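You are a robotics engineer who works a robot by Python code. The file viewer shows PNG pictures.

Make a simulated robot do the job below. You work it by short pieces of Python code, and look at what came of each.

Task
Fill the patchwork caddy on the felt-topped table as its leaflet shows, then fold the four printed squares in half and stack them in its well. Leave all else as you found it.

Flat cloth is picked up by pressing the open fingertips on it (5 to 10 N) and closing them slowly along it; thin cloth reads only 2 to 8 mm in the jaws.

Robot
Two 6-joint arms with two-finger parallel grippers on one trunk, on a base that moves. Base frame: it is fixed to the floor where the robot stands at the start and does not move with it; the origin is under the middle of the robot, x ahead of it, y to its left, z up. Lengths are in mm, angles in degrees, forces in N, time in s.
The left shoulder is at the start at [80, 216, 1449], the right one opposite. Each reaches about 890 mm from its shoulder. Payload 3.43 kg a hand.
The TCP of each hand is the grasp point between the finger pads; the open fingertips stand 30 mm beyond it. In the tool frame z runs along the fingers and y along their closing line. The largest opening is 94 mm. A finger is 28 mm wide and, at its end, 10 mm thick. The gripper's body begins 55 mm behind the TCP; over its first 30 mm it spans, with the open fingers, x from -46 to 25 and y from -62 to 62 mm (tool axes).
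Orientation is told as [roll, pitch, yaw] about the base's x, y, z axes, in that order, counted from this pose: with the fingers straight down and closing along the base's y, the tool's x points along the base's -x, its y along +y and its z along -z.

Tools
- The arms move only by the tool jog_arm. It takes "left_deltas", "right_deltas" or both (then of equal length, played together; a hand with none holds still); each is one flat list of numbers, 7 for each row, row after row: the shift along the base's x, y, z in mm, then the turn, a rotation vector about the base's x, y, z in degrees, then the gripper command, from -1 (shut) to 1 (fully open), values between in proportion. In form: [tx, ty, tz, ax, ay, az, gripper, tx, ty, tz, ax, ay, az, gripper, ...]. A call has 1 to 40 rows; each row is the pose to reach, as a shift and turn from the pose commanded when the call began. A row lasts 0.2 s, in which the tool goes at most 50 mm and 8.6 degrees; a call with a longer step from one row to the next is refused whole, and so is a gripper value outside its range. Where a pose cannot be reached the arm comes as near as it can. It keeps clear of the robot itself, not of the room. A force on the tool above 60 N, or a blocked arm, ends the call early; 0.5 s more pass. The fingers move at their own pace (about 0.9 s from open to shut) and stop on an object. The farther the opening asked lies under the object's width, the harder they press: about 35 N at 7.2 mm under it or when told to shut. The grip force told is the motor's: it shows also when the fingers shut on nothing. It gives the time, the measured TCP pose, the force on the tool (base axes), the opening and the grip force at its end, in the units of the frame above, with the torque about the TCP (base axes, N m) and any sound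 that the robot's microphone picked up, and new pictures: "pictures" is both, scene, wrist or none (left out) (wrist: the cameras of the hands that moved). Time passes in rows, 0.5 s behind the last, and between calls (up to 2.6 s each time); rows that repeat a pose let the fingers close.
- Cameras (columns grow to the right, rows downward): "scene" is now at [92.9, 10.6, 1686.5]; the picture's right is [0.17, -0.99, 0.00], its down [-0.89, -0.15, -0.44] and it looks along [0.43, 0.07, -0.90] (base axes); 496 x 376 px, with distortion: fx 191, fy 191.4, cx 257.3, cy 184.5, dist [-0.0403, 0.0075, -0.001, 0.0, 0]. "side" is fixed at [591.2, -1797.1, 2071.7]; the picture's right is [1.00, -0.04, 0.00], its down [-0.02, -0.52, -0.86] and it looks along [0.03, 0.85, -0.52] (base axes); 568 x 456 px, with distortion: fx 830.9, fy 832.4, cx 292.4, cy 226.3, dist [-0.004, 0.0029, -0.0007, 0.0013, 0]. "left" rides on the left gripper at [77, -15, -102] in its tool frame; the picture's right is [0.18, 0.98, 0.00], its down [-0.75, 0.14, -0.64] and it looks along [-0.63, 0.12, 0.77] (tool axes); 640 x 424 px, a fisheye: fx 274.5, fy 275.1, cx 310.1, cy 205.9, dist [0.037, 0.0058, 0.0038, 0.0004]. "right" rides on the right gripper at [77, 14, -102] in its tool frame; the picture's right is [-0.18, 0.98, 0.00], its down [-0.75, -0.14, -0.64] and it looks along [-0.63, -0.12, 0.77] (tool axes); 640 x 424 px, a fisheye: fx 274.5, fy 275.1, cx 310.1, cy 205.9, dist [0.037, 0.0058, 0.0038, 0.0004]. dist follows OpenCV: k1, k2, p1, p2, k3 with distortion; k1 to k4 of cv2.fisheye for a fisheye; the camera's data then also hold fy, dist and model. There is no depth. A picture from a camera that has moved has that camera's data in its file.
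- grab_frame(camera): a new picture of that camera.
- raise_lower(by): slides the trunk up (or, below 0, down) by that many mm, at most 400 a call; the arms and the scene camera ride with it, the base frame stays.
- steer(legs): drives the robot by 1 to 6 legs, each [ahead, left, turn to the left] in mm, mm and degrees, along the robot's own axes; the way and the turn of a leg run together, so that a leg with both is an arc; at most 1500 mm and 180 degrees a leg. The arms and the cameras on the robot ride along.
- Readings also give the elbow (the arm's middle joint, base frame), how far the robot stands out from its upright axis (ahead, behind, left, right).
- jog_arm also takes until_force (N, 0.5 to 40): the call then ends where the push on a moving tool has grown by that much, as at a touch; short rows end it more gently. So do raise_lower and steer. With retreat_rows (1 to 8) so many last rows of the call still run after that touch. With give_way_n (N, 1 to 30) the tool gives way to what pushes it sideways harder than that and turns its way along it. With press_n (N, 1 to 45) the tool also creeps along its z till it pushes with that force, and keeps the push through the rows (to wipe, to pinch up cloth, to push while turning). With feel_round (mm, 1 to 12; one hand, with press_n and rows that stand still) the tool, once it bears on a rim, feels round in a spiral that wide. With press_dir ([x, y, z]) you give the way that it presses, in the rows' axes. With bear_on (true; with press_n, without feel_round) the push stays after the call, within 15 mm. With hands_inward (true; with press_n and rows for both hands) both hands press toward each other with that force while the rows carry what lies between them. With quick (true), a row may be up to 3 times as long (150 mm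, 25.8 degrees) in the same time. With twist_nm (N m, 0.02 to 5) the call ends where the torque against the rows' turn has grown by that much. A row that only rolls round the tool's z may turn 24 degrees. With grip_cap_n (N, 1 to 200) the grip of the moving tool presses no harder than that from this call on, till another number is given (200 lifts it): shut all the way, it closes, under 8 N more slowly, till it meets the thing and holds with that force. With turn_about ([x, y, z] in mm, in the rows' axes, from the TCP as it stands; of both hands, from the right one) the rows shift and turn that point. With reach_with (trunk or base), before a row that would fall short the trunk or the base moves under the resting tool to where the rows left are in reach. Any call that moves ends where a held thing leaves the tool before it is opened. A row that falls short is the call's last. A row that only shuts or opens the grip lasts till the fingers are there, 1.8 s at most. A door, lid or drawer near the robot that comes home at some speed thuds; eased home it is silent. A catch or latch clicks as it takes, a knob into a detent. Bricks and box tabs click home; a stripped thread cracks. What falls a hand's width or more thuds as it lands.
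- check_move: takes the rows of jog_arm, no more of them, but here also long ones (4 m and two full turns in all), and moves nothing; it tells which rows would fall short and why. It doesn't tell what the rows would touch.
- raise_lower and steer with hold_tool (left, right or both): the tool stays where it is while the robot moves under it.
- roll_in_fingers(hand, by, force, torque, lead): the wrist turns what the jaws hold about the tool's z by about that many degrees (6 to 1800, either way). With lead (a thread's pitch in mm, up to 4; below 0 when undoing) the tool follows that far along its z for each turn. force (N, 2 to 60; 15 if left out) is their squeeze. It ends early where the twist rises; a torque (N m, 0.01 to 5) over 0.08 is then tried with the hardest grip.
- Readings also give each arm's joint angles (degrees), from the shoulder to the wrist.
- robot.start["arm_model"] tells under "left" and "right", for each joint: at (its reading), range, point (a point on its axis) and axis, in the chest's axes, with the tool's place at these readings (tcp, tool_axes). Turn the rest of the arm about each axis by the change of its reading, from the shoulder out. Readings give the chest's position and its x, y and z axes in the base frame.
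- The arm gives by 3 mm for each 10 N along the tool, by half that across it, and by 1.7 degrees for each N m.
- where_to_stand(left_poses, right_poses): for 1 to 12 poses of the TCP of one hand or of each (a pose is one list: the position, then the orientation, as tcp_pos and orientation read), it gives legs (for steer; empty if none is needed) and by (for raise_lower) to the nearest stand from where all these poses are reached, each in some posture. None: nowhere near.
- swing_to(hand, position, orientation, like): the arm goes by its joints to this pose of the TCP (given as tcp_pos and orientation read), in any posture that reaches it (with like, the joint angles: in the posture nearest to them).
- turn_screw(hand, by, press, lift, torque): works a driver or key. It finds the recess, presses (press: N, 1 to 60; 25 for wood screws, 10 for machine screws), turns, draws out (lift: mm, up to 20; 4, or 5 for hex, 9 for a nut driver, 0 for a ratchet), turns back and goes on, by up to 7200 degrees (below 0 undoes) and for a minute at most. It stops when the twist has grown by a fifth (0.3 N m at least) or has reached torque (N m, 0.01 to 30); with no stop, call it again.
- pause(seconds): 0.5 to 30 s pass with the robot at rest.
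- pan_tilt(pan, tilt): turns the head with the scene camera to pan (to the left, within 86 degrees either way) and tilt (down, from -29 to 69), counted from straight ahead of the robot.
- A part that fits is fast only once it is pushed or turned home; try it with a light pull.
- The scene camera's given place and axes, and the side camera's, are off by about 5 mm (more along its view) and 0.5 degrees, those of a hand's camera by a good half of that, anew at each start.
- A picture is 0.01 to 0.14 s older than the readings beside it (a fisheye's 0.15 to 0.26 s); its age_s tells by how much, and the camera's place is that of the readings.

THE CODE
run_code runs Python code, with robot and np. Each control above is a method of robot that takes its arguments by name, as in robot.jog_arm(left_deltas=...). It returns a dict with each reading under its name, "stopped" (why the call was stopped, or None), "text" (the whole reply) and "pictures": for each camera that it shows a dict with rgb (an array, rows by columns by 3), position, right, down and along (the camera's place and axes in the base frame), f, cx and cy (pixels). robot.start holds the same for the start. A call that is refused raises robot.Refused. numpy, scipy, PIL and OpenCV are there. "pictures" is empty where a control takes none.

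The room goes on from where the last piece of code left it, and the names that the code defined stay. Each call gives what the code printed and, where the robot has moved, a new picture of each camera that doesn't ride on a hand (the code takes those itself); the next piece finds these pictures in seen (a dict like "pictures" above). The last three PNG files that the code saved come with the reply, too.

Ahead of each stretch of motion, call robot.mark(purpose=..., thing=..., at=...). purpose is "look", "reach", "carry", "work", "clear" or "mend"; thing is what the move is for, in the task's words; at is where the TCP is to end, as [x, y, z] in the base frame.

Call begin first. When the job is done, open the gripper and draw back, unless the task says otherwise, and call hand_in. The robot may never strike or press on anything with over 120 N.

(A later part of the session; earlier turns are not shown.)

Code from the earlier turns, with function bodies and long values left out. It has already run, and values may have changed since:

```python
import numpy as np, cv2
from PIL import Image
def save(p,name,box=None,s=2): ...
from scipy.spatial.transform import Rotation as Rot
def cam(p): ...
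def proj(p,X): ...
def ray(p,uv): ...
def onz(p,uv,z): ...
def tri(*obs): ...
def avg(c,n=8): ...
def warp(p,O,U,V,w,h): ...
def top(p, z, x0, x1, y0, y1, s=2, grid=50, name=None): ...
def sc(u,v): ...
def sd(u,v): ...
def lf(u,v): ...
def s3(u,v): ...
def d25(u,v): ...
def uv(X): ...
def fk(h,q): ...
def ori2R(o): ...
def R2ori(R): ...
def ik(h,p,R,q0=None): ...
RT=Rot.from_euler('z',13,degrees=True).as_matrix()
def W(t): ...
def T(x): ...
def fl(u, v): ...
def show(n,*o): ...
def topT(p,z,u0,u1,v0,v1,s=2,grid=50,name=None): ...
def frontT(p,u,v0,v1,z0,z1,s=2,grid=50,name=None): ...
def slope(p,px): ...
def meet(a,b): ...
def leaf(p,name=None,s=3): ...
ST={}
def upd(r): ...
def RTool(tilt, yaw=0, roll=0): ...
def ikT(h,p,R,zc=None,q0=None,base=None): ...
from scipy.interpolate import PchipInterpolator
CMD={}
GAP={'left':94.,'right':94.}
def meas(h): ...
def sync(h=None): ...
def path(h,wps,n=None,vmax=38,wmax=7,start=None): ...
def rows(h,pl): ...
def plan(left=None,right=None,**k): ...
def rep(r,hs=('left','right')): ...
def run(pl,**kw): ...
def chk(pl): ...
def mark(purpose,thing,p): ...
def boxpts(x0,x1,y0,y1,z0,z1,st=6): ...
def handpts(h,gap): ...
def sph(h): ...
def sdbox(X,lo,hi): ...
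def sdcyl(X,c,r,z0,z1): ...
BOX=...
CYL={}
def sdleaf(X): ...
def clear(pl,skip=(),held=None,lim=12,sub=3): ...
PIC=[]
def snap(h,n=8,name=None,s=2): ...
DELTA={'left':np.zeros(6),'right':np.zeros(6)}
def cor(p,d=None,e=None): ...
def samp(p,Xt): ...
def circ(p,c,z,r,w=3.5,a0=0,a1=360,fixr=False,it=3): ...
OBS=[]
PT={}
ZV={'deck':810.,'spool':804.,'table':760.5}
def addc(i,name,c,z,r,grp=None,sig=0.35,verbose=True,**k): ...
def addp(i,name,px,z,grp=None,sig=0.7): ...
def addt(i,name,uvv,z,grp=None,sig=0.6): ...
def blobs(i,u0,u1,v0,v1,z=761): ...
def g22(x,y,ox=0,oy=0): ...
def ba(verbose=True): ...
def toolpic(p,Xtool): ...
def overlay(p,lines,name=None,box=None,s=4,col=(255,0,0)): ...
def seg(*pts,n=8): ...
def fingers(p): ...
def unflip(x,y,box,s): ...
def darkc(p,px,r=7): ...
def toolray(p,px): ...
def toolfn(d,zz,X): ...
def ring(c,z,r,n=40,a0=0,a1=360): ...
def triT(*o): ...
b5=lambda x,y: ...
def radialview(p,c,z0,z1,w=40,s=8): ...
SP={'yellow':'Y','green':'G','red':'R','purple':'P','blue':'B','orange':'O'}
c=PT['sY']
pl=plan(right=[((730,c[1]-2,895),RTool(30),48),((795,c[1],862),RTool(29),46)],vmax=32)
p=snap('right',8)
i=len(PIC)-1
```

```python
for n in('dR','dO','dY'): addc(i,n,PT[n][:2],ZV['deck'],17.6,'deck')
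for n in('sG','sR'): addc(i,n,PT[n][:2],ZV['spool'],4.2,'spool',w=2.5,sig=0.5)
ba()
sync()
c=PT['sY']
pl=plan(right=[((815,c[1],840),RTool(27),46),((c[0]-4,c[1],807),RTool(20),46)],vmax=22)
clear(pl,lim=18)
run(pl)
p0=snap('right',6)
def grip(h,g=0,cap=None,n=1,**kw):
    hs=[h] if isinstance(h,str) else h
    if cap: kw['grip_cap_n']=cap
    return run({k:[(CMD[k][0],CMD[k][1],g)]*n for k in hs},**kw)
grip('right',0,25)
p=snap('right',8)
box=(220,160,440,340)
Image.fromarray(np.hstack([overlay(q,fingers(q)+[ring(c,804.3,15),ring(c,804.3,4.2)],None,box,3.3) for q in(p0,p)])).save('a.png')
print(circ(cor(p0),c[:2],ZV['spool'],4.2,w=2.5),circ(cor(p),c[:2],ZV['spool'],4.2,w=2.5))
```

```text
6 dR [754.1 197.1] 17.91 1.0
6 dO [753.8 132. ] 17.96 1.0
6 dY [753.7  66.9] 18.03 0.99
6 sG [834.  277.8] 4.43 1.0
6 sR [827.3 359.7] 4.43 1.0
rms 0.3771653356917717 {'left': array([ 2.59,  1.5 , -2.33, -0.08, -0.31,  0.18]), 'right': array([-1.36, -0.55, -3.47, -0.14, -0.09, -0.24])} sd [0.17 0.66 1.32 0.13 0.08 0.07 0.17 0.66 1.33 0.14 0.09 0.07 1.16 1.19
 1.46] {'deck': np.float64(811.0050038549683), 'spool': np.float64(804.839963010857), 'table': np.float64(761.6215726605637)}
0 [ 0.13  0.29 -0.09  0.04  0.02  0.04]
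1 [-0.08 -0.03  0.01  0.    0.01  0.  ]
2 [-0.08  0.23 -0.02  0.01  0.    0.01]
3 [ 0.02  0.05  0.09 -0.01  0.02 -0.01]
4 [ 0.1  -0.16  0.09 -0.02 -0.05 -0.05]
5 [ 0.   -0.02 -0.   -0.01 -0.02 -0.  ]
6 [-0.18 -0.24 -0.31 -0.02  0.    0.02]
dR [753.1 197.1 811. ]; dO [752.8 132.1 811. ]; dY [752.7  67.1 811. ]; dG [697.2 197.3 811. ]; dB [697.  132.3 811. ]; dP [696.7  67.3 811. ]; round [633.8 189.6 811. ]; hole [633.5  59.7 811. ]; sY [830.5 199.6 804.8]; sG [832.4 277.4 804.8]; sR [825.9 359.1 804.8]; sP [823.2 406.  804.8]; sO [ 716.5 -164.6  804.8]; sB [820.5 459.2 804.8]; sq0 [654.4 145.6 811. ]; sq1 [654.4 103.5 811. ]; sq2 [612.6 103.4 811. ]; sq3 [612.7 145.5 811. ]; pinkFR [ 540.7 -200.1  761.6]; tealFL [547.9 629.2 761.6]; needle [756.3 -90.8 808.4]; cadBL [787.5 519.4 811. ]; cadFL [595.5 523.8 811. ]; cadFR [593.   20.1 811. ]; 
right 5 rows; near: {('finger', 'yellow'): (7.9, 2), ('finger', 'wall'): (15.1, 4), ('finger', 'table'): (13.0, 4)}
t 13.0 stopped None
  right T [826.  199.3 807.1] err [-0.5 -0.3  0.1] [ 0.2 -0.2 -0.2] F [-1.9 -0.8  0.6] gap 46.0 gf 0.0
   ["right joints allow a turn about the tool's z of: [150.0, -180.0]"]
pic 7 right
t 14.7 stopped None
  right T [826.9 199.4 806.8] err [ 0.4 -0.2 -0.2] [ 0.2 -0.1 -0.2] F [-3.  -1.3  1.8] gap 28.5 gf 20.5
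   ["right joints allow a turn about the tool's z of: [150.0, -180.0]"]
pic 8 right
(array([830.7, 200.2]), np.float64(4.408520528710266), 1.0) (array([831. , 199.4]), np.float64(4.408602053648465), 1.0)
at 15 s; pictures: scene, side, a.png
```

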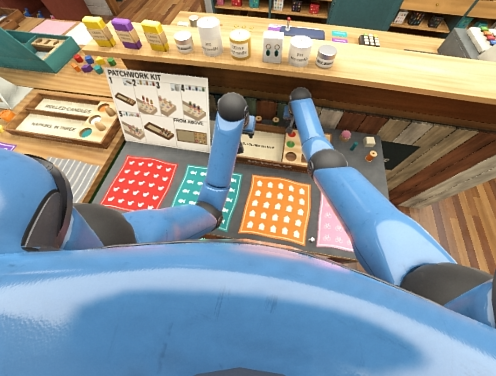

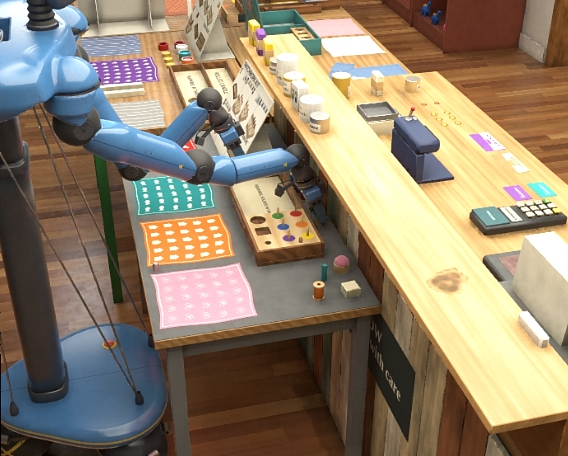

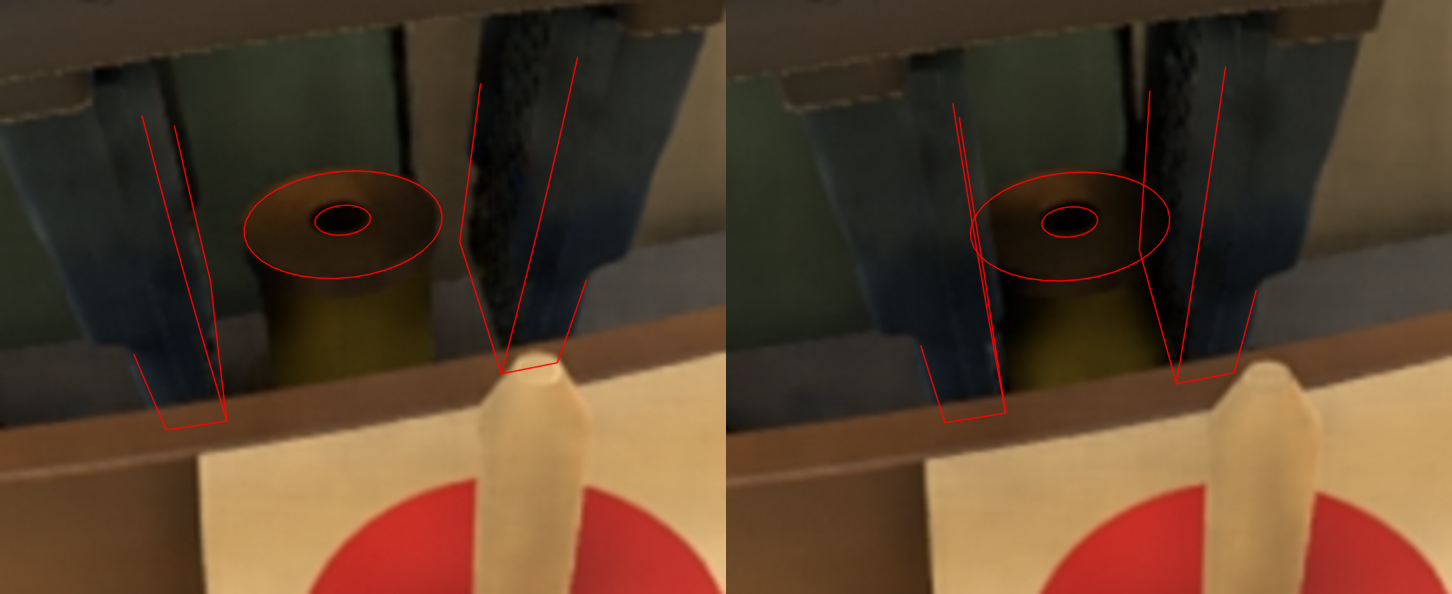

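```python
HELD={}
def hold(h,bottom,r,H,pose=None):
    P_,R_=pose if pose else meas(h)
    a=np.linspace(0,2*np.pi,16,endpoint=False)
    X=np.vstack([np.c_[bottom[0]+r*np.cos(a),bottom[1]+r*np.sin(a),np.full(16,bottom[2]+z)] for z in np.linspace(0,H,5)])
    HELD[h]=dict(b=R_.T@(np.array(bottom)-P_),ax=R_.T@np.array([0,0,1.]),pts=(X-P_)@R_,r=r,H=H)
def at(h,b,R,g=None): return (np.array(b,float)-R@HELD[h]['b'],R,g)
def heldnow(h):
    P_,R_=meas(h); return P_+R_@HELD[h]['b'],R_@HELD[h]['ax']
def hclear(pl,skip=(),lim=12):
    for h in pl: clear({h:pl[h]},skip=skip,held=(HELD[h]['pts'],ST[h+'_finger_gap']) if h in HELD else None,lim=lim)
ZT=761.0;ZD=810.8;HS=43.8
hold('right',(831,199.4,ZT),15,HS); del CYL['yellow']
d=PT['dY']
pl=plan(right=[at('right',(830,199.4,790),RTool(26)),at('right',(826,190,825),RTool(31)),at('right',(795,130,853),RTool(28)),at('right',(d[0],d[1],853),RTool(20))],vmax=28)
hclear(pl,skip=('table',),lim=20)
```

```text
right 10 rows; near: {('finger', 'wall'): (15.4, 0), ('held', 'wall'): (19.4, 0), ('ball', 'counter'): (11.3, 4), ('held', 'pegY'): (11.9, 8)}
at 15 s; pictures: none, as the robot has not moved
```

```python
pl=plan(right=[at('right',(829,199.4,788),RTool(27)),at('right',(820,190,826),RTool(34)),at('right',(785,130,853),RTool(29)),at('right',(d[0],d[1],853),RTool(20))],vmax=28)
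hclear(pl,skip=('table',),lim=24)
mark('carry','yellow spool',at('right',(d[0],d[1],ZD),RTool(20))[0])
run(pl)
p=snap('right',8); i=len(PIC)-1
def heldlines(h,p):
    H=HELD[h]; ax=H['ax']; e1=np.cross(ax,[0,1,0]); e1/=np.linalg.norm(e1); e2=np.cross(ax,e1); a=np.linspace(0,2*np.pi,40)
    rr=lambda z,r: toolpic(p,H['b']+ax*z+r*(np.outer(np.cos(a),e1)+np.outer(np.sin(a),e2)))
    return [rr(0,H['r']),rr(H['H'],H['r']),rr(H['H'],4.2)]
def peglines(c,z1=841,r=3.4): return [ring(c,ZD,17.6),ring(c,ZD,r),ring(c,z1,1.7),ring(c,z1-4,r)]
overlay(p,heldlines('right',p)+peglines(d),'a.png',(220,170,440,400),5)
print(heldnow('right'),circ(cor(p),d[:2],ZV['deck'],17.6))
```

```text
right 10 rows; near: {('finger', 'deck'): (20.1, 0), ('finger', 'back'): (20.1, 0), ('finger', 'wall'): (15.5, 0), ('body', 'wall'): (21.6, 0), ('held', 'wall'): (19.5, 0), ('held', 'deck'): (19.1, 3), ('held', 'back'): (19.1, 3), ('held', 'pegO'): (15.4, 6), ('held', 'pegY'): (11.9, 8)}
t 17.7 stopped None
  right T [748.5  67.5 899. ] err [-0.3  0.2  0.2] [ 0.4 -0.2  0.2] F [-1.   1.7  1.7] gap 28.5 gf 20.9
   ["right joints allow a turn about the tool's z of: [170.0, -170.0]"]
pic 9 right
(array([752.6,  67.7, 853.2]), array([-0., -0.,  1.])) (array([752.5,  68. ]), np.float64(17.991031452813104), 1.0)
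at 18 s; pictures: scene, side, a.png
```

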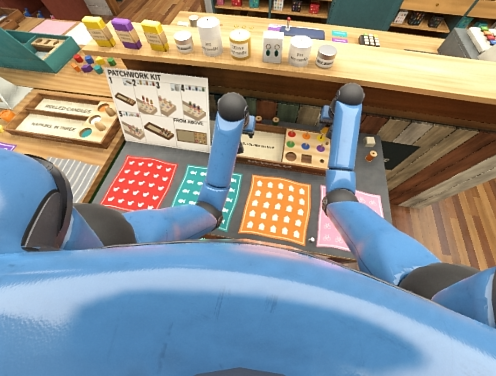

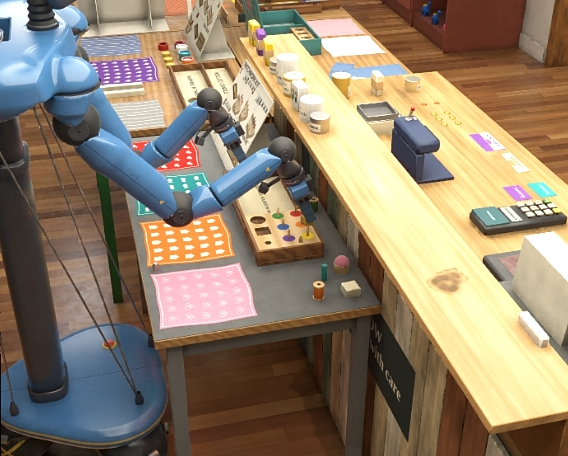

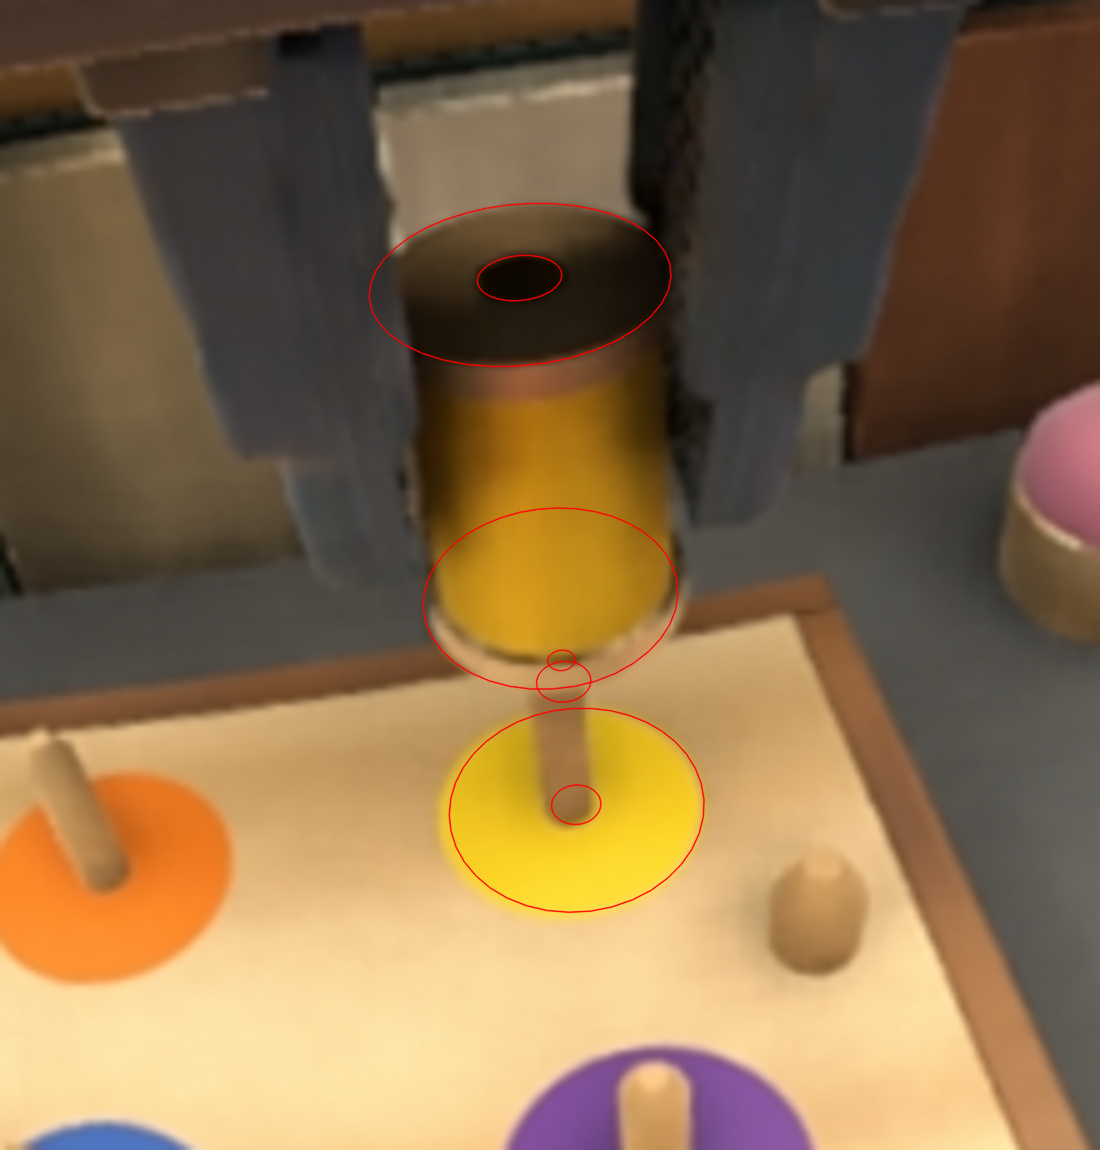

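```python
def spoolfit(h,p):
    b,ax=heldnow(h); q=cor(p); C=T(q['position']); az=np.degrees(np.arctan2(C[1]-b[1],C[0]-b[0]))
    cb=circ(q,b[:2],b[2],15.1,w=1.8,a0=az-80,a1=az+80,fixr=True); t=b+ax*HS
    ct=circ(q,t[:2],t[2],4.3,w=2.5)
    print('model bottom',b,'seen',cb[0],round(cb[2],2),'| model top',t,'seen',ct[0],round(ct[2],2))
    return cb[0],ct[0]
cb,ct=spoolfit('right',p)
addc(i,'dY',PT['dY'][:2],ZV['deck'],17.8,'deck');addc(i,'dO',PT['dO'][:2],ZV['deck'],17.8,'deck')
```

```text
model bottom [752.6  67.7 853.2] seen [752.3  67. ] 0.92 | model top [752.5  67.5 897. ] seen [752.3  67.3] 1.0
9 dY [752.5  68. ] 17.99 1.0
9 dO [752.6 133.2] 17.92 1.0
at 18 s; pictures: none, as the robot has not moved
```

```python
def lower(h,dxy,zb,force=6,step=5,R=None):
    b,ax=heldnow(h); P_,R_=CMD[h]; dz=zb-b[2]; n=int(np.ceil(abs(dz)/step))
    pl={h:[(P_+np.r_[dxy,dz*k/n],R_ if R is None else R,GAP[h]) for k in range(1,n+1)]}
    r=run(pl,until_force=force); print('  bottom now',heldnow(h)[0]); return r
lower('right',np.array([752.5,68.0])-cb,ZD-2.5)
p=snap('right',6); spoolfit('right',p)
overlay(p,heldlines('right',p)+peglines(d),'a.png',(220,170,440,400),4);
```

```text
t 20.3 stopped stopped in row 9 (right hand): the force on the tool changed by as much as was asked; the commanded pose now lies on the row's line, as far along as the tool got
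  right T [749.1  68.6 856.9] err [0. 0. 0.] [0. 0. 0.] F [-3.  -0.6  2.2] gap 28.5 gf 20.5
   ["right joints allow a turn about the tool's z of: [160.0, -170.0]", "stopped in row 9 (right hand): the force on the tool changed by as much as was asked; the commanded pose now lies on the row's line, as far along as the tool got"]
  bottom now [753.3  68.8 811.1]
pic 10 right
model bottom [753.3  68.8 811.1] seen [753.4  68.4] 0.92 | model top [753.2  68.7 854.9] seen [753.2  68.8] 1.0
at 20 s; pictures: scene, side, a.png
```

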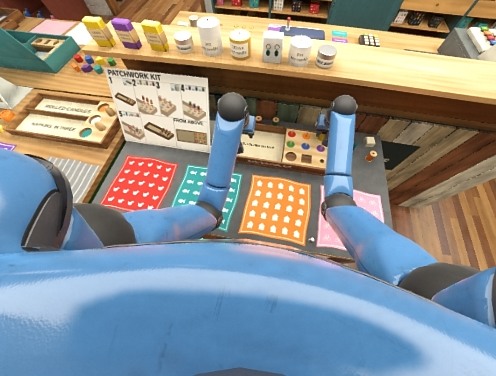

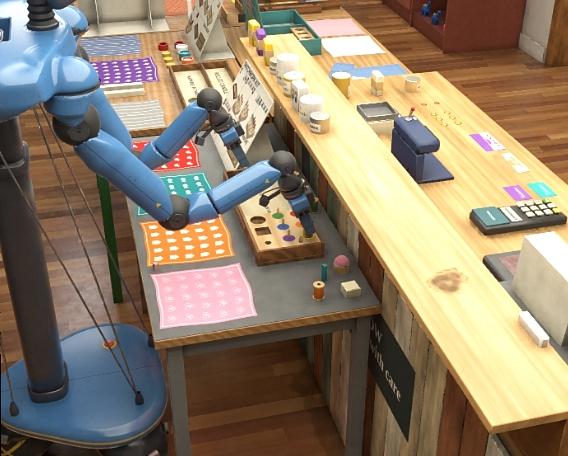

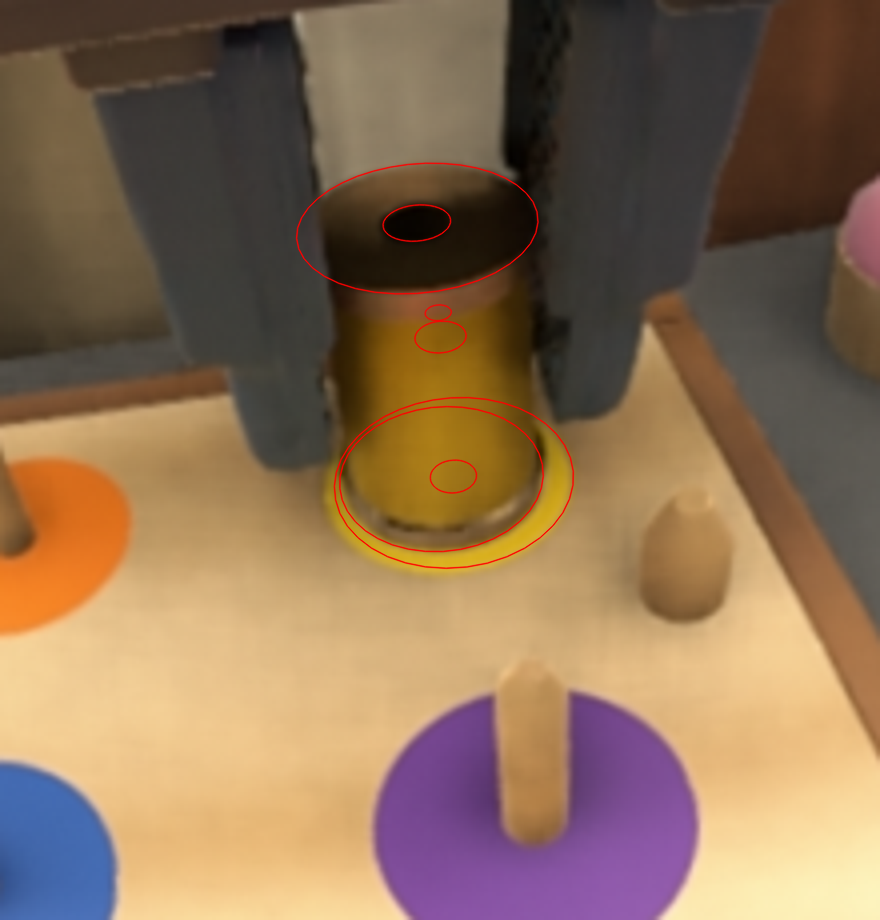

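```python
def release(h,name,g=44,z1=None):
    b,ax=heldnow(h); H=HELD.pop(h); CYL[name]=(b[:2].copy(),H['r'],b[2],b[2]+H['H'])
    mark('clear',name if name not in SP else name+' spool',CMD[h][0]+[-12,0,45])
    return grip(h,g)
release('right','yellow')
P_,R_=CMD['right']; c=PT['sO']; cr=PT['sR']
pl=plan(right=[(P_+[-10,0,45],R_,44),((712,-60,895),RTool(20),48),((703,c[1],850),RTool(20),48),((c[0]-4,c[1],807),RTool(20),48)],
        left=[((730,cr[1]+5,895),RTool(30),42),((795,cr[1],862),RTool(29),39)],vmax=34)
clear(pl,lim=16)
mark('reach','orange spool and red spool',(c[0]-4,c[1],807))
run(pl)
p=snap('right',6); print(circ(cor(p),c[:2],ZV['spool'],4.2,w=2.5))
q=snap('left',8); i=len(PIC)-1
for n in('sG','sR','sP','sB'): addc(i,n,PT[n][:2],ZV['spool'],4.2,'spool',w=2.5,sig=0.5)
overlay(p,fingers(p)+[ring(c,804.8,15)],'a.png',(200,150,460,380),3);
overlay(q,fingers(q)+[ring(PT[n],804.8,15) for n in('sG','sR','sP','sB')],'b.png',(100,120,560,424),3);
```

```text
t 21.4 stopped None
  right T [749.4  68.7 856.6] err [ 0.2  0.1 -0.3] [0. 0. 0.] F [-2.1 -0.3  2.3] gap 43.5 gf 0.0
   ["right joints allow a turn about the tool's z of: [170.0, -170.0]"]
left 13 rows; near: {}
right 13 rows; near: {('finger', 'pegT'): (15.2, 0), ('finger', 'yellow'): (6.9, 0), ('finger', 'orange'): (9.0, 12), ('finger', 'table'): (13.0, 12)}
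t 24.9 stopped None
  left T [795.3 358.6 861.1] err [ 0.3 -0.5 -0.9] [-0.1 -0.1  0.3] F [-0.2  1.3  1.4] gap 39.0 gf 0.1
  right T [ 712.6 -165.   806.9] err [ 0.2 -0.4 -0.1] [-0.3 -0.   0.1] F [-0.4 -0.4  0.9] gap 47.5 gf 0.0
   ["left joints allow a turn about the tool's z of: [180.0, -160.0]", "right joints allow a turn about the tool's z of: [190.0, -150.0]"]
pic 11 right
(array([ 716.2, -164.4]), np.float64(4.432396779535481), 1.0)
pic 12 left
12 sG [831.5 277.8] 4.22 1.0
12 sR [824.7 358.9] 4.19 0.99
12 sP [822.5 405.6] 4.15 1.0
12 sB [819.3 458. ] 4.12 0.99
at 25 s; pictures: scene, side, a.png, b.png
```

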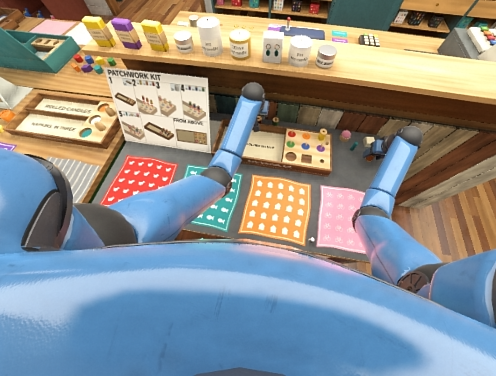

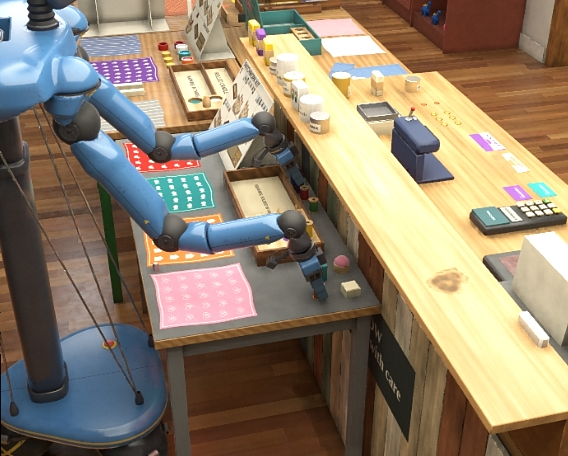

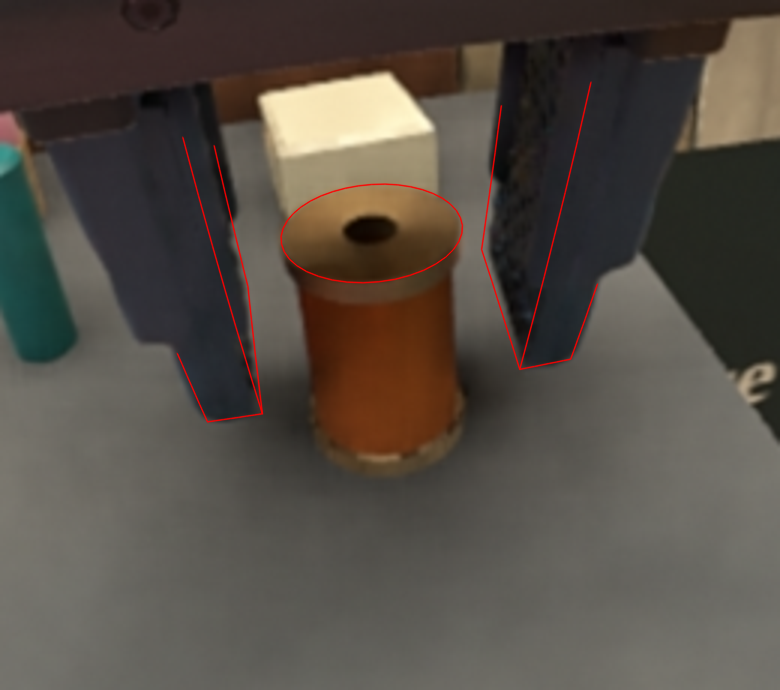

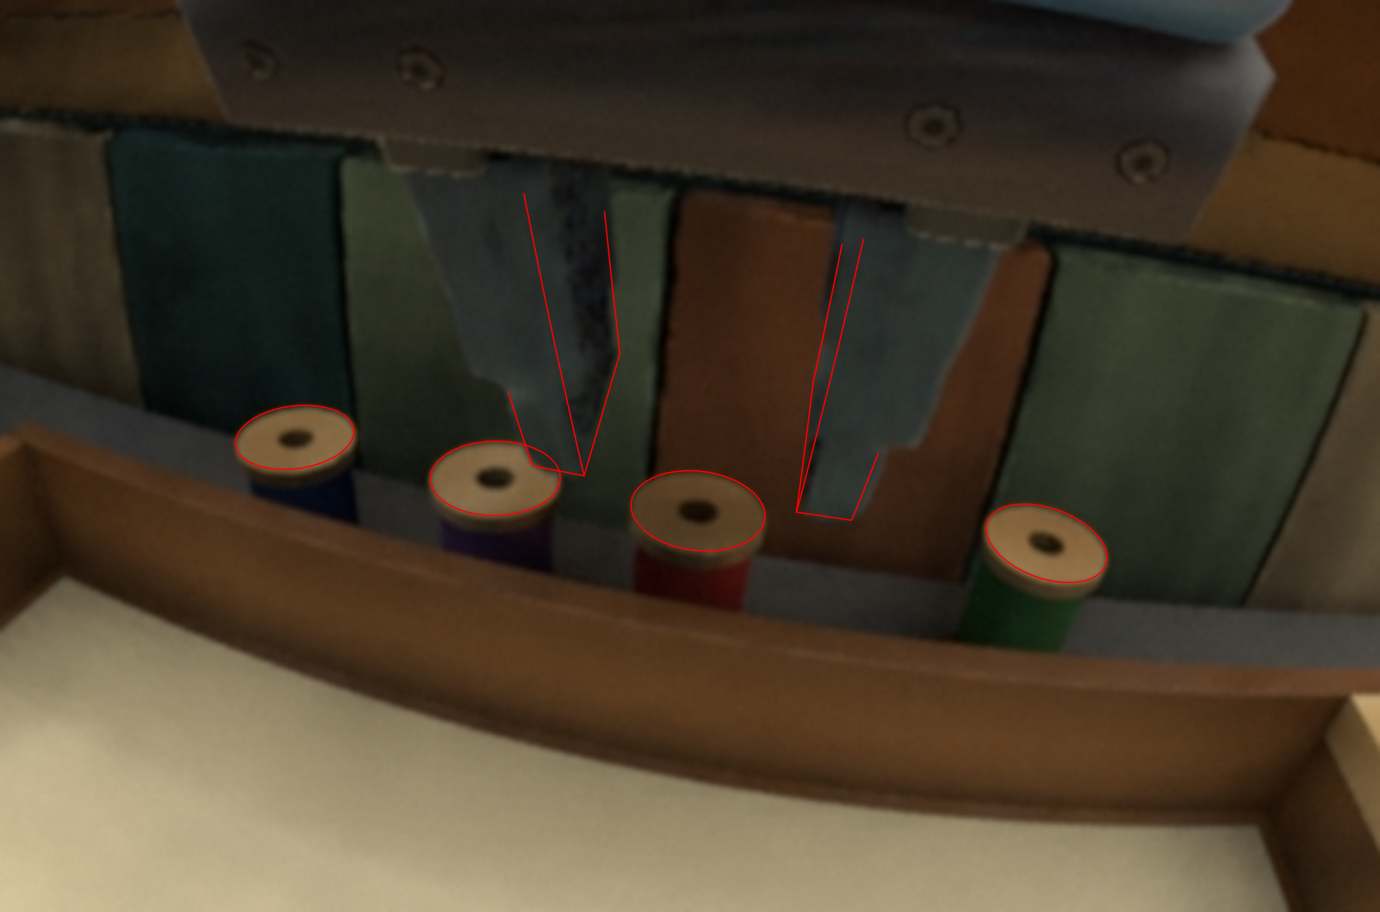

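```python
def gripspool(h,name,cap=25):
    grip(h,0,cap); p=snap(h,6); c=CYL[name][0]
    ct,_,q=circ(cor(p),c[:2],ZV['spool'],4.3,w=2.5); print('top seen',ct,q,'was',c)
    hold(h,(ct[0],ct[1],ZT),15,HS); del CYL[name]; return ct
ct=gripspool('right','orange')
d=PT['dO']
pl=plan(right=[at('right',(ct[0],ct[1]+3,800),RTool(20)),at('right',(722,-90,855),RTool(20)),at('right',(742,65,872),RTool(20)),at('right',(d[0],d[1]-6,864),RTool(20)),at('right',(d[0],d[1]+0.8,851),RTool(20))],vmax=36)
hclear(pl,skip=('table',),lim=20)
```

```text
t 26.1 stopped None
  right T [ 712.1 -164.8  807.4] err [-0.4 -0.2  0.4] [-0.3 -0.   0.1] F [-0.2 -1.4  1.6] gap 29.0 gf 23.0
   ["right joints allow a turn about the tool's z of: [190.0, -150.0]"]
pic 13 right
top seen [ 716.3 -164.8] 1.0 was [ 716.3 -164.6]
right 13 rows; near: {('held', 'yellow'): (15.1, 10), ('held', 'pegO'): (14.5, 12)}
at 26 s; pictures: scene, side
```

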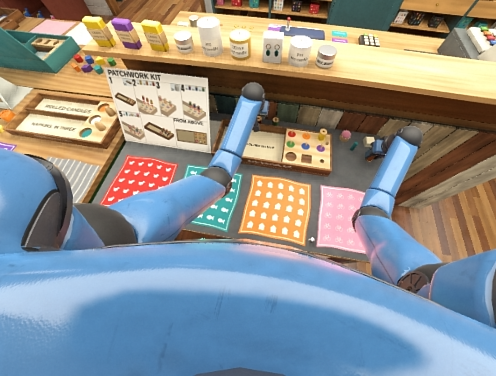

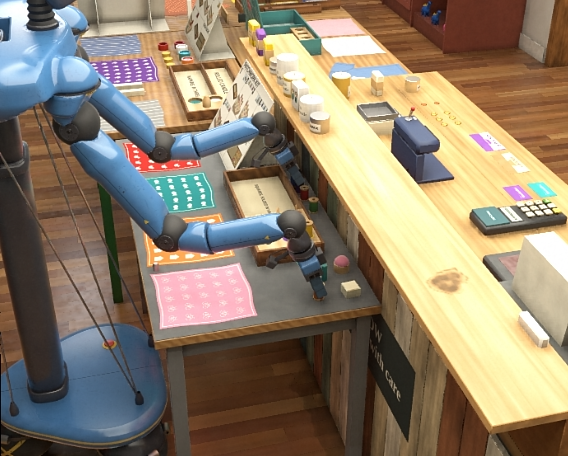

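```python
ba(False)
for n,k in SP.items():
    if n in('red','green','purple','blue'): CYL[n]=(PT['s'+k][:2].copy(),15,760,804.8)
cr=PT['sR']; print(cr,ZV)
def handpts(h,gap):
    g=gap/2+0.5; P={}
    P['finger']=np.vstack([boxpts(-14,14,*sorted((s*g,s*(g+10))),3,30,3) for s in(1,-1)]+[boxpts(-14,14,*sorted((s*g,s*(g+18))),-55,3,4) for s in(1,-1)])
    P['body']=np.vstack([boxpts(-25,25,-62,62,-122,-55),boxpts(-46,-25,-30,30,-122,-70)])
    return P
wr=[at('right',(ct[0],ct[1]+3,800),RTool(20)),at('right',(722,-90,855),RTool(20)),at('right',(742,65,872),RTool(20)),at('right',(d[0],d[1]-6,864),RTool(20)),at('right',(d[0],d[1]+0.8,851),RTool(20))]
wl=[((806,cr[1],843),RTool(28),36),((cr[0]-8,cr[1],815),RTool(24),36)]
pl=plan(right=wr,left=wl,vmax=36)
hclear(pl,skip=('table',),lim=20)
mark('carry','orange spool',at('right',(d[0],d[1],ZD),RTool(20))[0])
run(pl)
p=snap('right',8); cb,ct=spoolfit('right',p); dc=circ(cor(p),d[:2],ZV['deck'],17.9); print(dc)
q=snap('left',6); print(circ(cor(q),cr[:2],ZV['spool'],4.3,w=2.5))
overlay(p,heldlines('right',p)+peglines(dc[0]),'a.png',(220,170,440,400),3)
overlay(q,fingers(q)+[ring(PT[n],804.8,15) for n in('sR','sP')],'b.png',(180,140,460,340),3);
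```

```text
[825.5 359.  804.7] {'deck': np.float64(810.9391750932331), 'spool': np.float64(804.6546952810909), 'table': np.float64(761.5769416852451)}
left 13 rows; near: {('finger', 'back'): (13.7, 12), ('finger', 'purple'): (3.4, 8), ('finger', 'red'): (3.5, 8)}
right 13 rows; near: {('held', 'yellow'): (15.1, 10), ('held', 'pegO'): (14.5, 12)}
t 29.1 stopped None
  left T [817.9 357.3 814.2] err [ 0.4 -1.7 -0.8] [ 0.2 -0.2  0.3] F [ 0.3 -0.2  3.1] gap 36.0 gf 0.2
  right T [748.2 132.8 897.1] err [-0.4  0.1 -0.3] [-0.3  0.1  0.1] F [-0.8 -1.3  1.5] gap 29.0 gf 23.0
   ["left joints allow a turn about the tool's z of: [180.0, -160.0]", "right joints allow a turn about the tool's z of: [160.0, -180.0]"]
pic 14 right
model bottom [752.3 132.8 850.7] seen [752.3 132.3] 0.92 | model top [752.4 132.8 894.5] seen [752.2 132.9] 0.97
(array([749.4, 134.3]), np.float64(17.49475589176258), 1.0)
pic 15 left
(array([823.7, 358.4]), np.float64(4.3424655227674975), 0.9861111111111112)
at 29 s; pictures: scene, side, a.png, b.png
```

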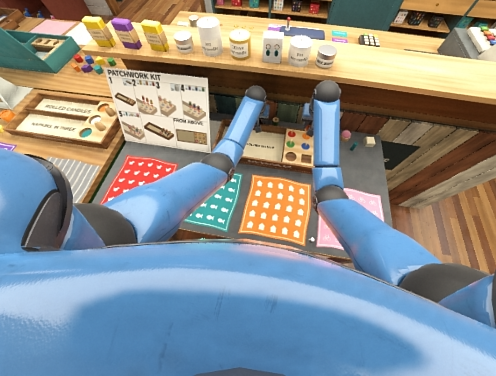

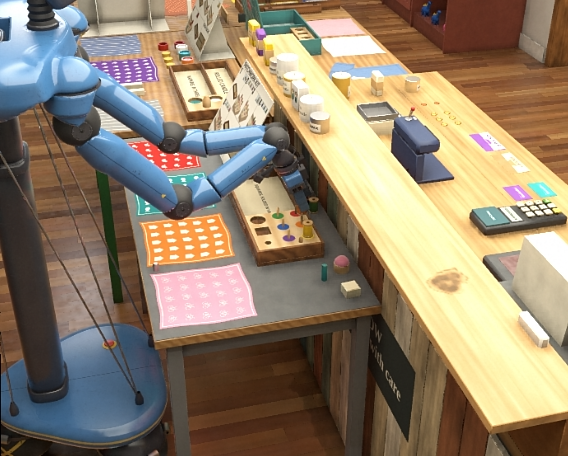

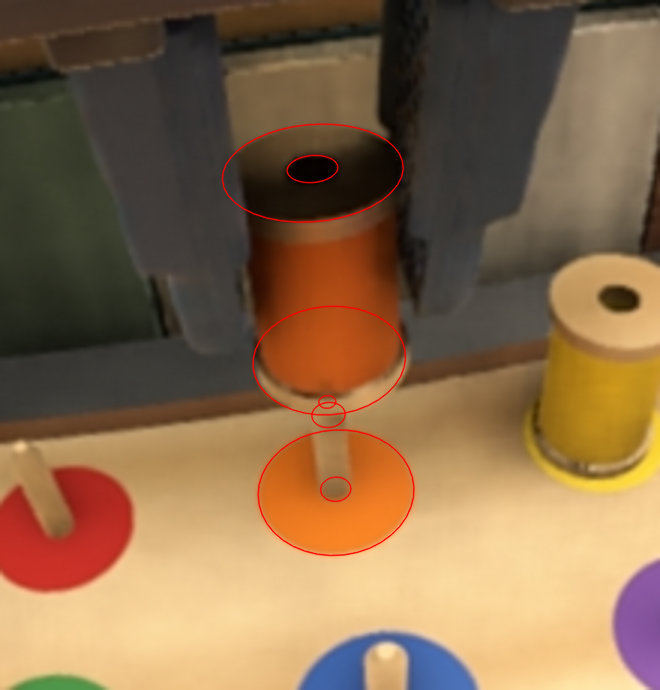

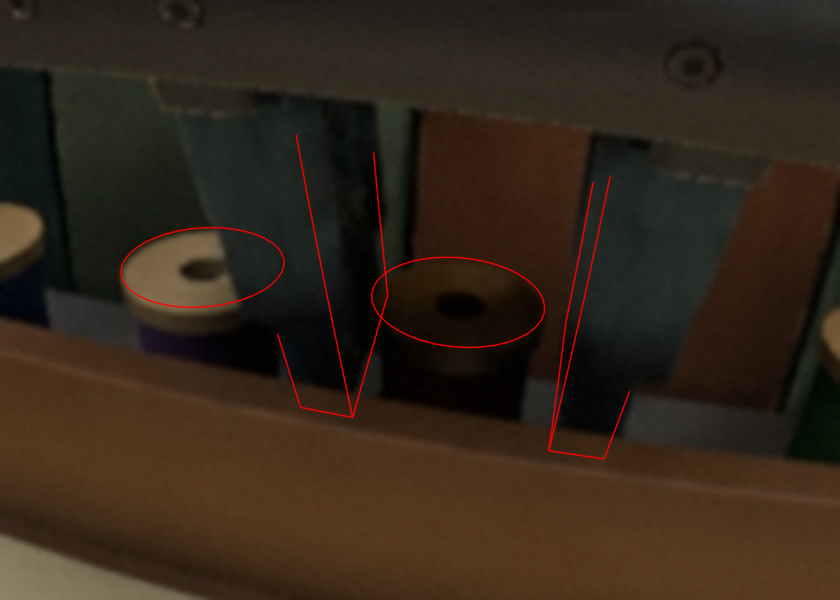

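```python
r=robot.grab_frame(camera='right'); print([k for k in r if k not in('text','pictures')], r.get('clock'), r['pictures']['right']['age_s'], r['pictures']['right']['position'], PIC[14]['position'])
p=snap('right',8); cb,ct=spoolfit('right',p); dc=circ(cor(p),d[:2],ZV['deck'],17.9); print(dc)
for k in (14,len(PIC)-1): print(k,circ(cor(PIC[k]),PT['dR'][:2],ZV['deck'],17.9))
q=snap('left',6); print(circ(cor(q),cr[:2],ZV['spool'],4.3,w=2.5))
print(r['text'])
```

```text
['stopped', 'taken'] None 0.217 [591.7 287.2 965.9] [591.7 287.2 965.9]
pic 16 right
model bottom [752.3 132.8 850.7] seen [752.3 132.3] 0.94 | model top [752.4 132.8 894.5] seen [752.2 132.9] 0.99
(array([749.4, 134.3]), np.float64(17.498406117811776), 1.0)
14 (array([749.7, 197.8]), np.float64(17.399101077214087), 1.0)
16 (array([749.7, 197.8]), np.float64(17.396069196281726), 1.0)
pic 17 left
(array([823.4, 358.3]), np.float64(4.364666447538388), 0.9166666666666666)
taken
at 29 s; pictures: none, as the robot has not moved
```

```python
r=upd(robot.pause(seconds=0.5)); rep(r)
p=snap('right',8); cb,ct=spoolfit('right',p); dc=circ(cor(p),d[:2],ZV['deck'],17.9); print(dc,circ(cor(p),PT['dR'][:2],ZV['deck'],17.9))
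q=snap('left',6); print(circ(cor(q),cr[:2],ZV['spool'],4.3,w=2.5))
```

```text
t 29.6 stopped None
  left T [817.8 357.5 814.2] err [ 0.2 -1.5 -0.8] [ 0.2 -0.2  0.3] F [ 0.3 -0.2  3. ] gap 36.0 gf 0.0
  right T [748.1 132.8 897.2] err [-0.5  0.1 -0.2] [-0.3  0.1  0.1] F [-0.8 -1.4  1.5] gap 29.0 gf 22.8
pic 18 right
model bottom [752.2 132.8 850.8] seen [752.3 132.3] 0.83 | model top [752.3 132.8 894.6] seen [752.1 132.9] 0.99
(array([752.2, 132. ]), np.float64(17.865144510248058), 0.9166666666666666) (array([752.4, 196.8]), np.float64(17.764397455420326), 1.0)
pic 19 left
(array([824.9, 358.9]), np.float64(4.48001793202361), 0.7916666666666666)
at 30 s; pictures: scene, side
```

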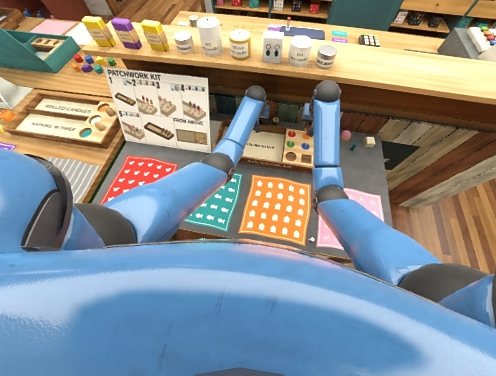

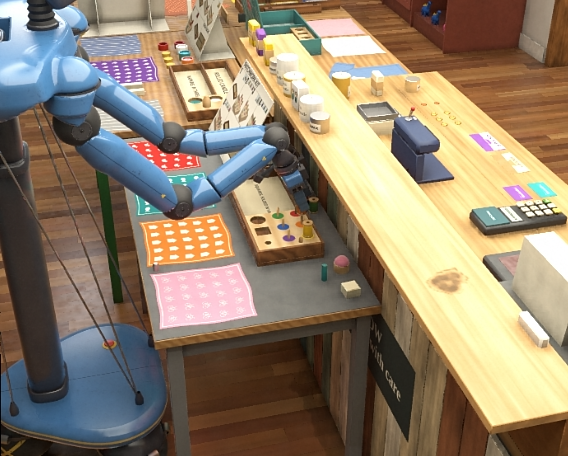

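```python
OBS[:]=[o for o in OBS if o[0] not in(6,9,12)]
for k in (6,9,12): PIC[k].pop('e',None)
for n in('dR','dO'): addc(18,n,PT[n][:2],ZV['deck'],17.8,'deck',verbose=False)
addc(19,'sR',PT['sR'][:2],ZV['spool'],4.3,'spool',w=2.5,verbose=False)
ba(False); print(DELTA,ZV,[(n,PT[n]) for n in('dR','dO','dY','dG','dB','dP','sG','sP','sB')])
import inspect
def path(h,wps,n=None,vmax=38,wmax=7,start=None,ease=(0.03,0.25,0.65)):
    p0,Rr=start if start else CMD[h]; ps=[np.array(p0,float)]; Rs=[Rr]; gs=[GAP[h]]
    for p,R,g in wps:
        ps.append(np.array(p,float) if p is not None else ps[-1]); Rs.append(R if R is not None else Rs[-1]); gs.append(g if g is not None else gs[-1])
    rv=np.array([Rot.from_matrix(R@Rs[0].T).as_rotvec() for R in Rs]); ps=np.array(ps)
    d=[max(np.linalg.norm(ps[i+1]-ps[i])/vmax,np.degrees(np.linalg.norm(rv[i+1]-rv[i]))/wmax,0.3) for i in range(len(ps)-1)]
    t=np.r_[0,np.cumsum(d)]; f=PchipInterpolator(t,np.c_[ps,rv])
    N=n or max(3,int(np.ceil(t[-1]+0.5+len(ease)-sum(ease))))
    while True:
        w=np.ones(N); w[0]=0.5
        for k,e in enumerate(ease[:N-1]): w[-1-k]=e
        s=np.minimum(np.cumsum(w)/w.sum()*t[-1],t[-1])
        Y=np.array([f(a) for a in s]); Y0=np.vstack([np.r_[ps[0],0,0,0],Y]); dd=np.diff(Y0,axis=0)
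        if n or (np.linalg.norm(dd[:,:3],axis=1).max()<min(49,vmax*1.25) and np.degrees(np.linalg.norm(dd[:,3:],axis=1)).max()<8.4): break
        N+=1
    return [(y[:3],Rot.from_rotvec(y[3:]).as_matrix()@Rs[0],float(np.interp(a,t,gs))) for y,a in zip(Y,s)]
lower('right',dc[0]-cb,ZD-2.5)
```

```text
{'left': array([ 2.6,  1.5, -1.9, -0.2, -0.3,  0.2]), 'right': array([-1.4, -0.5, -3. , -0.2, -0.1, -0.2])} {'deck': np.float64(810.5902712086246), 'spool': np.float64(804.2859185394302), 'table': np.float64(761.2921208678503)} [('dR', array([752.7, 196.9, 810.6])), ('dO', array([752.4, 132. , 810.6])), ('dY', array([752.4,  67. , 810.6])), ('dG', array([696.9, 197.3, 810.6])), ('dB', array([696.7, 132.3, 810.6])), ('dP', array([696.5,  67.3, 810.6])), ('sG', array([831.8, 277.3, 804.3])), ('sP', array([822.8, 405.7, 804.3])), ('sB', array([820.1, 458.9, 804.3]))]
t 31.8 stopped None
  right T [748.  132.3 857.3] err [-0.4 -0.1  2.4] [-0.2 -0.2  0.1] F [-4.3 -1.3  5. ] gap 29.0 gf 22.8
   ["right joints allow a turn about the tool's z of: [160.0, -180.0]"]
  bottom now [752.5 132.4 810.9]
at 32 s; pictures: scene, side
```

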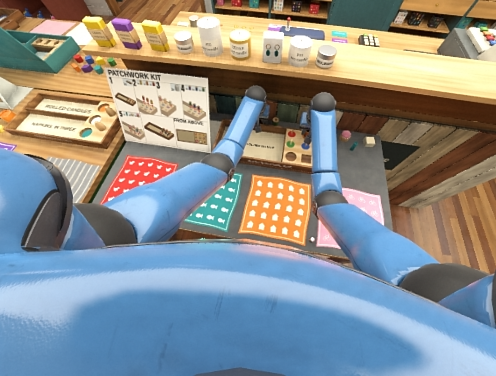

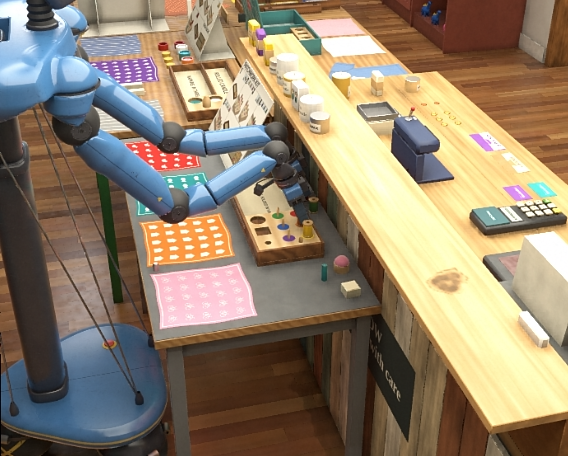

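```python
b,ax=heldnow('right'); HELD.pop('right'); CYL['orange']=(b[:2].copy(),15,ZD,ZD+HS)
mark('reach','red spool',CMD['left'][0])
run({'right':[(CMD['right'][0],CMD['right'][1],44)],'left':[(CMD['left'][0],CMD['left'][1],0)]},grip_cap_n=25)
q=snap('left',8); ct,_,qq=circ(cor(q),PT['sR'][:2],ZV['spool'],4.3,w=2.5); print(ct,qq)
ZT=760.8;HS=43.5;ZD=810.6
hold('left',(ct[0],ct[1],ZT),15,HS); del CYL['red']
overlay(q,heldlines('left',q),'a.png',(180,140,460,340),3);
tests=[('right','thimble',(312,72,797),20,0),('right','thimble hover',(315,72,845),20,0),('right','thimble hover',(315,72,845),20,-25),('right','thimble hover',(315,72,845),12,0),('right','thimble peg',(720,35,870),20,45),('right','wax',(788,-166,797),25,0),
('left','blue',(812,459,815),24,0),('left','green',(824,277,812),24,0),('left','green',(823,277,812),28,0),('left','green',(823,277,812),28,-10),('left','purple peg',(690,67,865),24,-20),('left','red peg',(745,197,865),24,0)]
for zc in (1280,1300,1320):
    print(zc)
    for h,n,p_,t,y in tests:
        q_,e,pts=ikT(h,p_,RTool(t,y),zc); print(' ',h,n,t,y,q_,round(e,1),'elb',pts[3].round(),'wr',pts[5].round())
```

```text
t 33.0 stopped None
  right T [748.4 132.3 856.9] err [-0.1 -0.   2. ] [-0.2 -0.1  0.1] F [-3.  -0.5  0.1] gap 44.0 gf 0.1
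  left T [817.8 357.8 815. ] err [ 0.3 -1.2  0. ] [ 0.2 -0.2  0.3] F [-0.1 -0.3  2.9] gap 28.8 gf 21.9
   ["left joints allow a turn about the tool's z of: [180.0, -160.0]", "right joints allow a turn about the tool's z of: [160.0, -180.0]"]
pic 20 left
[825.8 357.5] 0.9722222222222222
1280
  right thimble 20 0 [-22.  -44.2   0.  140.   -7.6 -77.2  22.7] 0.0 elb [-54. -49. 995.] wr [242.  72. 990.]
  right thimble hover 20 0 [-21.5 -42.6   0.  147.   -7.4 -85.8  21.1] 6.8 elb [-47. -44. 988.] wr [ 247.   73. 1031.]
  right thimble hover 20 -25 [-33.9 -38.7   0.  146.8 -17.2 -97.2  55.3] 0.0 elb [ -8. -74. 974.] wr [ 251.  102. 1038.]
  right thimble hover 12 0 [-16.6 -36.7   0.  147.   -3.5 -98.9  15.9] 3.1 elb [-23. -17. 967.] wr [ 274.   73. 1043.]
  right thimble peg 20 45 [  5.9  29.1   0.   82.3  15.5 -98.1 -46.7] 0.0 elb [363.  16. 981.] wr [ 670.  -15. 1063.]
  right wax 25 0 [ 20.6  41.2   0.   46.7   9.4 -64.5 -22.7] 0.0 elb [ 405.  -56. 1032.] wr [ 701. -166.  983.]
  left blue 24 0 [ -1.1  38.7   0.   54.6  -0.4 -69.4   1. ] 0.0 elb [ 409.  464. 1021.] wr [ 729.  459. 1002.]
  left green 24 0 [-18.2  52.6   0.   27.7  -8.6 -57.6  21.2] 0.0 elb [ 449.  372. 1089.] wr [741. 277. 999.]
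  left green 28 0 [-18.7  47.4   0.   36.8 -10.1 -57.8  21.8] 0.0 elb [ 431.  376. 1062.] wr [727. 277. 993.]
  left green 28 -10 [-17.1  46.1   0.   39.3  -3.8 -57.6   8.1] 0.0 elb [ 428.  385. 1055.] wr [728. 294. 993.]
  left purple peg 24 -20 [-39.4  42.2   0.   57.3  -7.9 -76.8  19.4] 0.0 elb [ 364.  297. 1037.] wr [ 612.   95. 1052.]
  left red peg 24 0 [-28.3  39.1   0.   62.9 -11.2 -80.8  27.8] 0.0 elb [ 381.  347. 1022.] wr [ 662.  197. 1052.]
1300
  right thimble 20 0 [-22.  -44.1   0.  136.4  -7.7 -73.8  23.1] 0.0 elb [ -53.  -48. 1014.] wr [242.  72. 990.]
  right thimble hover 20 0 [-21.3 -43.5   0.  144.8  -7.3 -82.7  21.3] 0.0 elb [ -52.  -45. 1012.] wr [ 245.   72. 1038.]
  right thimble hover 20 -25 [-33.9 -39.4   0.  143.4 -17.1 -93.3  56.5] 0.0 elb [-11. -76. 996.] wr [ 251.  102. 1038.]
  right thimble hover 12 0 [-16.6 -37.8   0.  144.3  -3.5 -94.9  16.1] 0.0 elb [-29. -19. 991.] wr [ 272.   72. 1046.]
  right thimble peg 20 45 [  5.9  28.3   0.   79.9  15.4 -95.  -47.5] 0.0 elb [359.  16. 999.] wr [ 670.  -15. 1063.]
  right wax 25 0 [ 20.6  42.4   0.   40.8   9.8 -59.9 -23.5] 0.0 elb [ 410.  -58. 1057.] wr [ 701. -166.  983.]
  left blue 24 0 [ -1.1  39.2   0.   50.2  -0.4 -65.4   1. ] 0.0 elb [ 411.  464. 1043.] wr [ 729.  459. 1002.]
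  left green 24 0 [-18.2  58.1   0.   12.5  -9.7 -47.9  23.1] 2.3 elb [ 465.  367. 1140.] wr [ 738.  278. 1000.]
  left green 28 0 [-18.7  49.8   0.   28.3 -10.9 -51.9  23.2] 0.0 elb [ 439.  373. 1095.] wr [727. 277. 993.]
  left green 28 -10 [-17.1  48.    0.   31.9  -4.1 -52.1   8.6] 0.0 elb [ 435.  383. 1085.] wr [728. 294. 993.]
  left purple peg 24 -20 [-39.4  42.1   0.   53.8  -8.  -73.3  19.9] 0.0 elb [ 364.  297. 1056.] wr [ 612.   95. 1052.]
  left red peg 24 0 [-28.3  38.8   0.   59.8 -11.3 -77.5  28.5] 0.0 elb [ 380.  347. 1041.] wr [ 662.  197. 1052.]
1320
  right thimble 20 0 [-22.  -43.7   0.  132.6  -7.9 -70.5  23.6] 0.0 elb [ -51.  -48. 1032.] wr [242.  72. 990.]
  right thimble hover 20 0 [-21.3 -43.7   0.  141.3  -7.3 -79.   21.7] 0.0 elb [ -52.  -45. 1032.] wr [ 245.   72. 1038.]
  right thimble hover 20 -25 [-33.9 -39.7   0.  140.  -17.1 -89.6  57.6] 0.0 elb [ -13.  -77. 1018.] wr [ 251.  102. 1038.]
  right thimble hover 12 0 [-16.6 -38.4   0.  140.9  -3.4 -91.   16.4] 0.0 elb [ -32.  -20. 1013.] wr [ 272.   72. 1046.]
  right thimble peg 20 45 [  5.9  27.7   0.   77.3  15.4 -91.9 -48.4] 0.0 elb [ 356.   17. 1017.] wr [ 670.  -15. 1063.]
  right wax 25 0 [ 20.6  44.5   0.   33.   10.4 -54.4 -24.7] 0.0 elb [ 418.  -61. 1088.] wr [ 701. -166.  983.]
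  left blue 24 0 [ -1.1  40.1   0.   44.9  -0.4 -61.    1. ] 0.0 elb [ 415.  464. 1067.] wr [ 729.  459. 1002.]
  left green 24 0 [-18.2  56.5   0.   12.5 -10.  -45.7  23.4] 10.5 elb [ 461.  368. 1151.] wr [ 730.  281. 1003.]
  left green 28 0 [-18.6  55.7   0.   12.5 -12.8 -41.9  26. ] 2.6 elb [ 458.  367. 1146.] wr [724. 278. 994.]
  left green 28 -10 [-17.1  53.7   0.   16.5  -4.8 -42.5   9.6] 0.0 elb [ 454.  377. 1135.] wr [728. 294. 993.]
  left purple peg 24 -20 [-39.4  42.3   0.   49.8  -8.2 -69.6  20.5] 0.0 elb [ 364.  297. 1077.] wr [ 612.   95. 1052.]
  left red peg 24 0 [-28.3  38.8   0.   56.3 -11.5 -74.   29.2] 0.0 elb [ 380.  347. 1061.] wr [ 662.  197. 1052.]
at 33 s; pictures: scene, side, a.png
```

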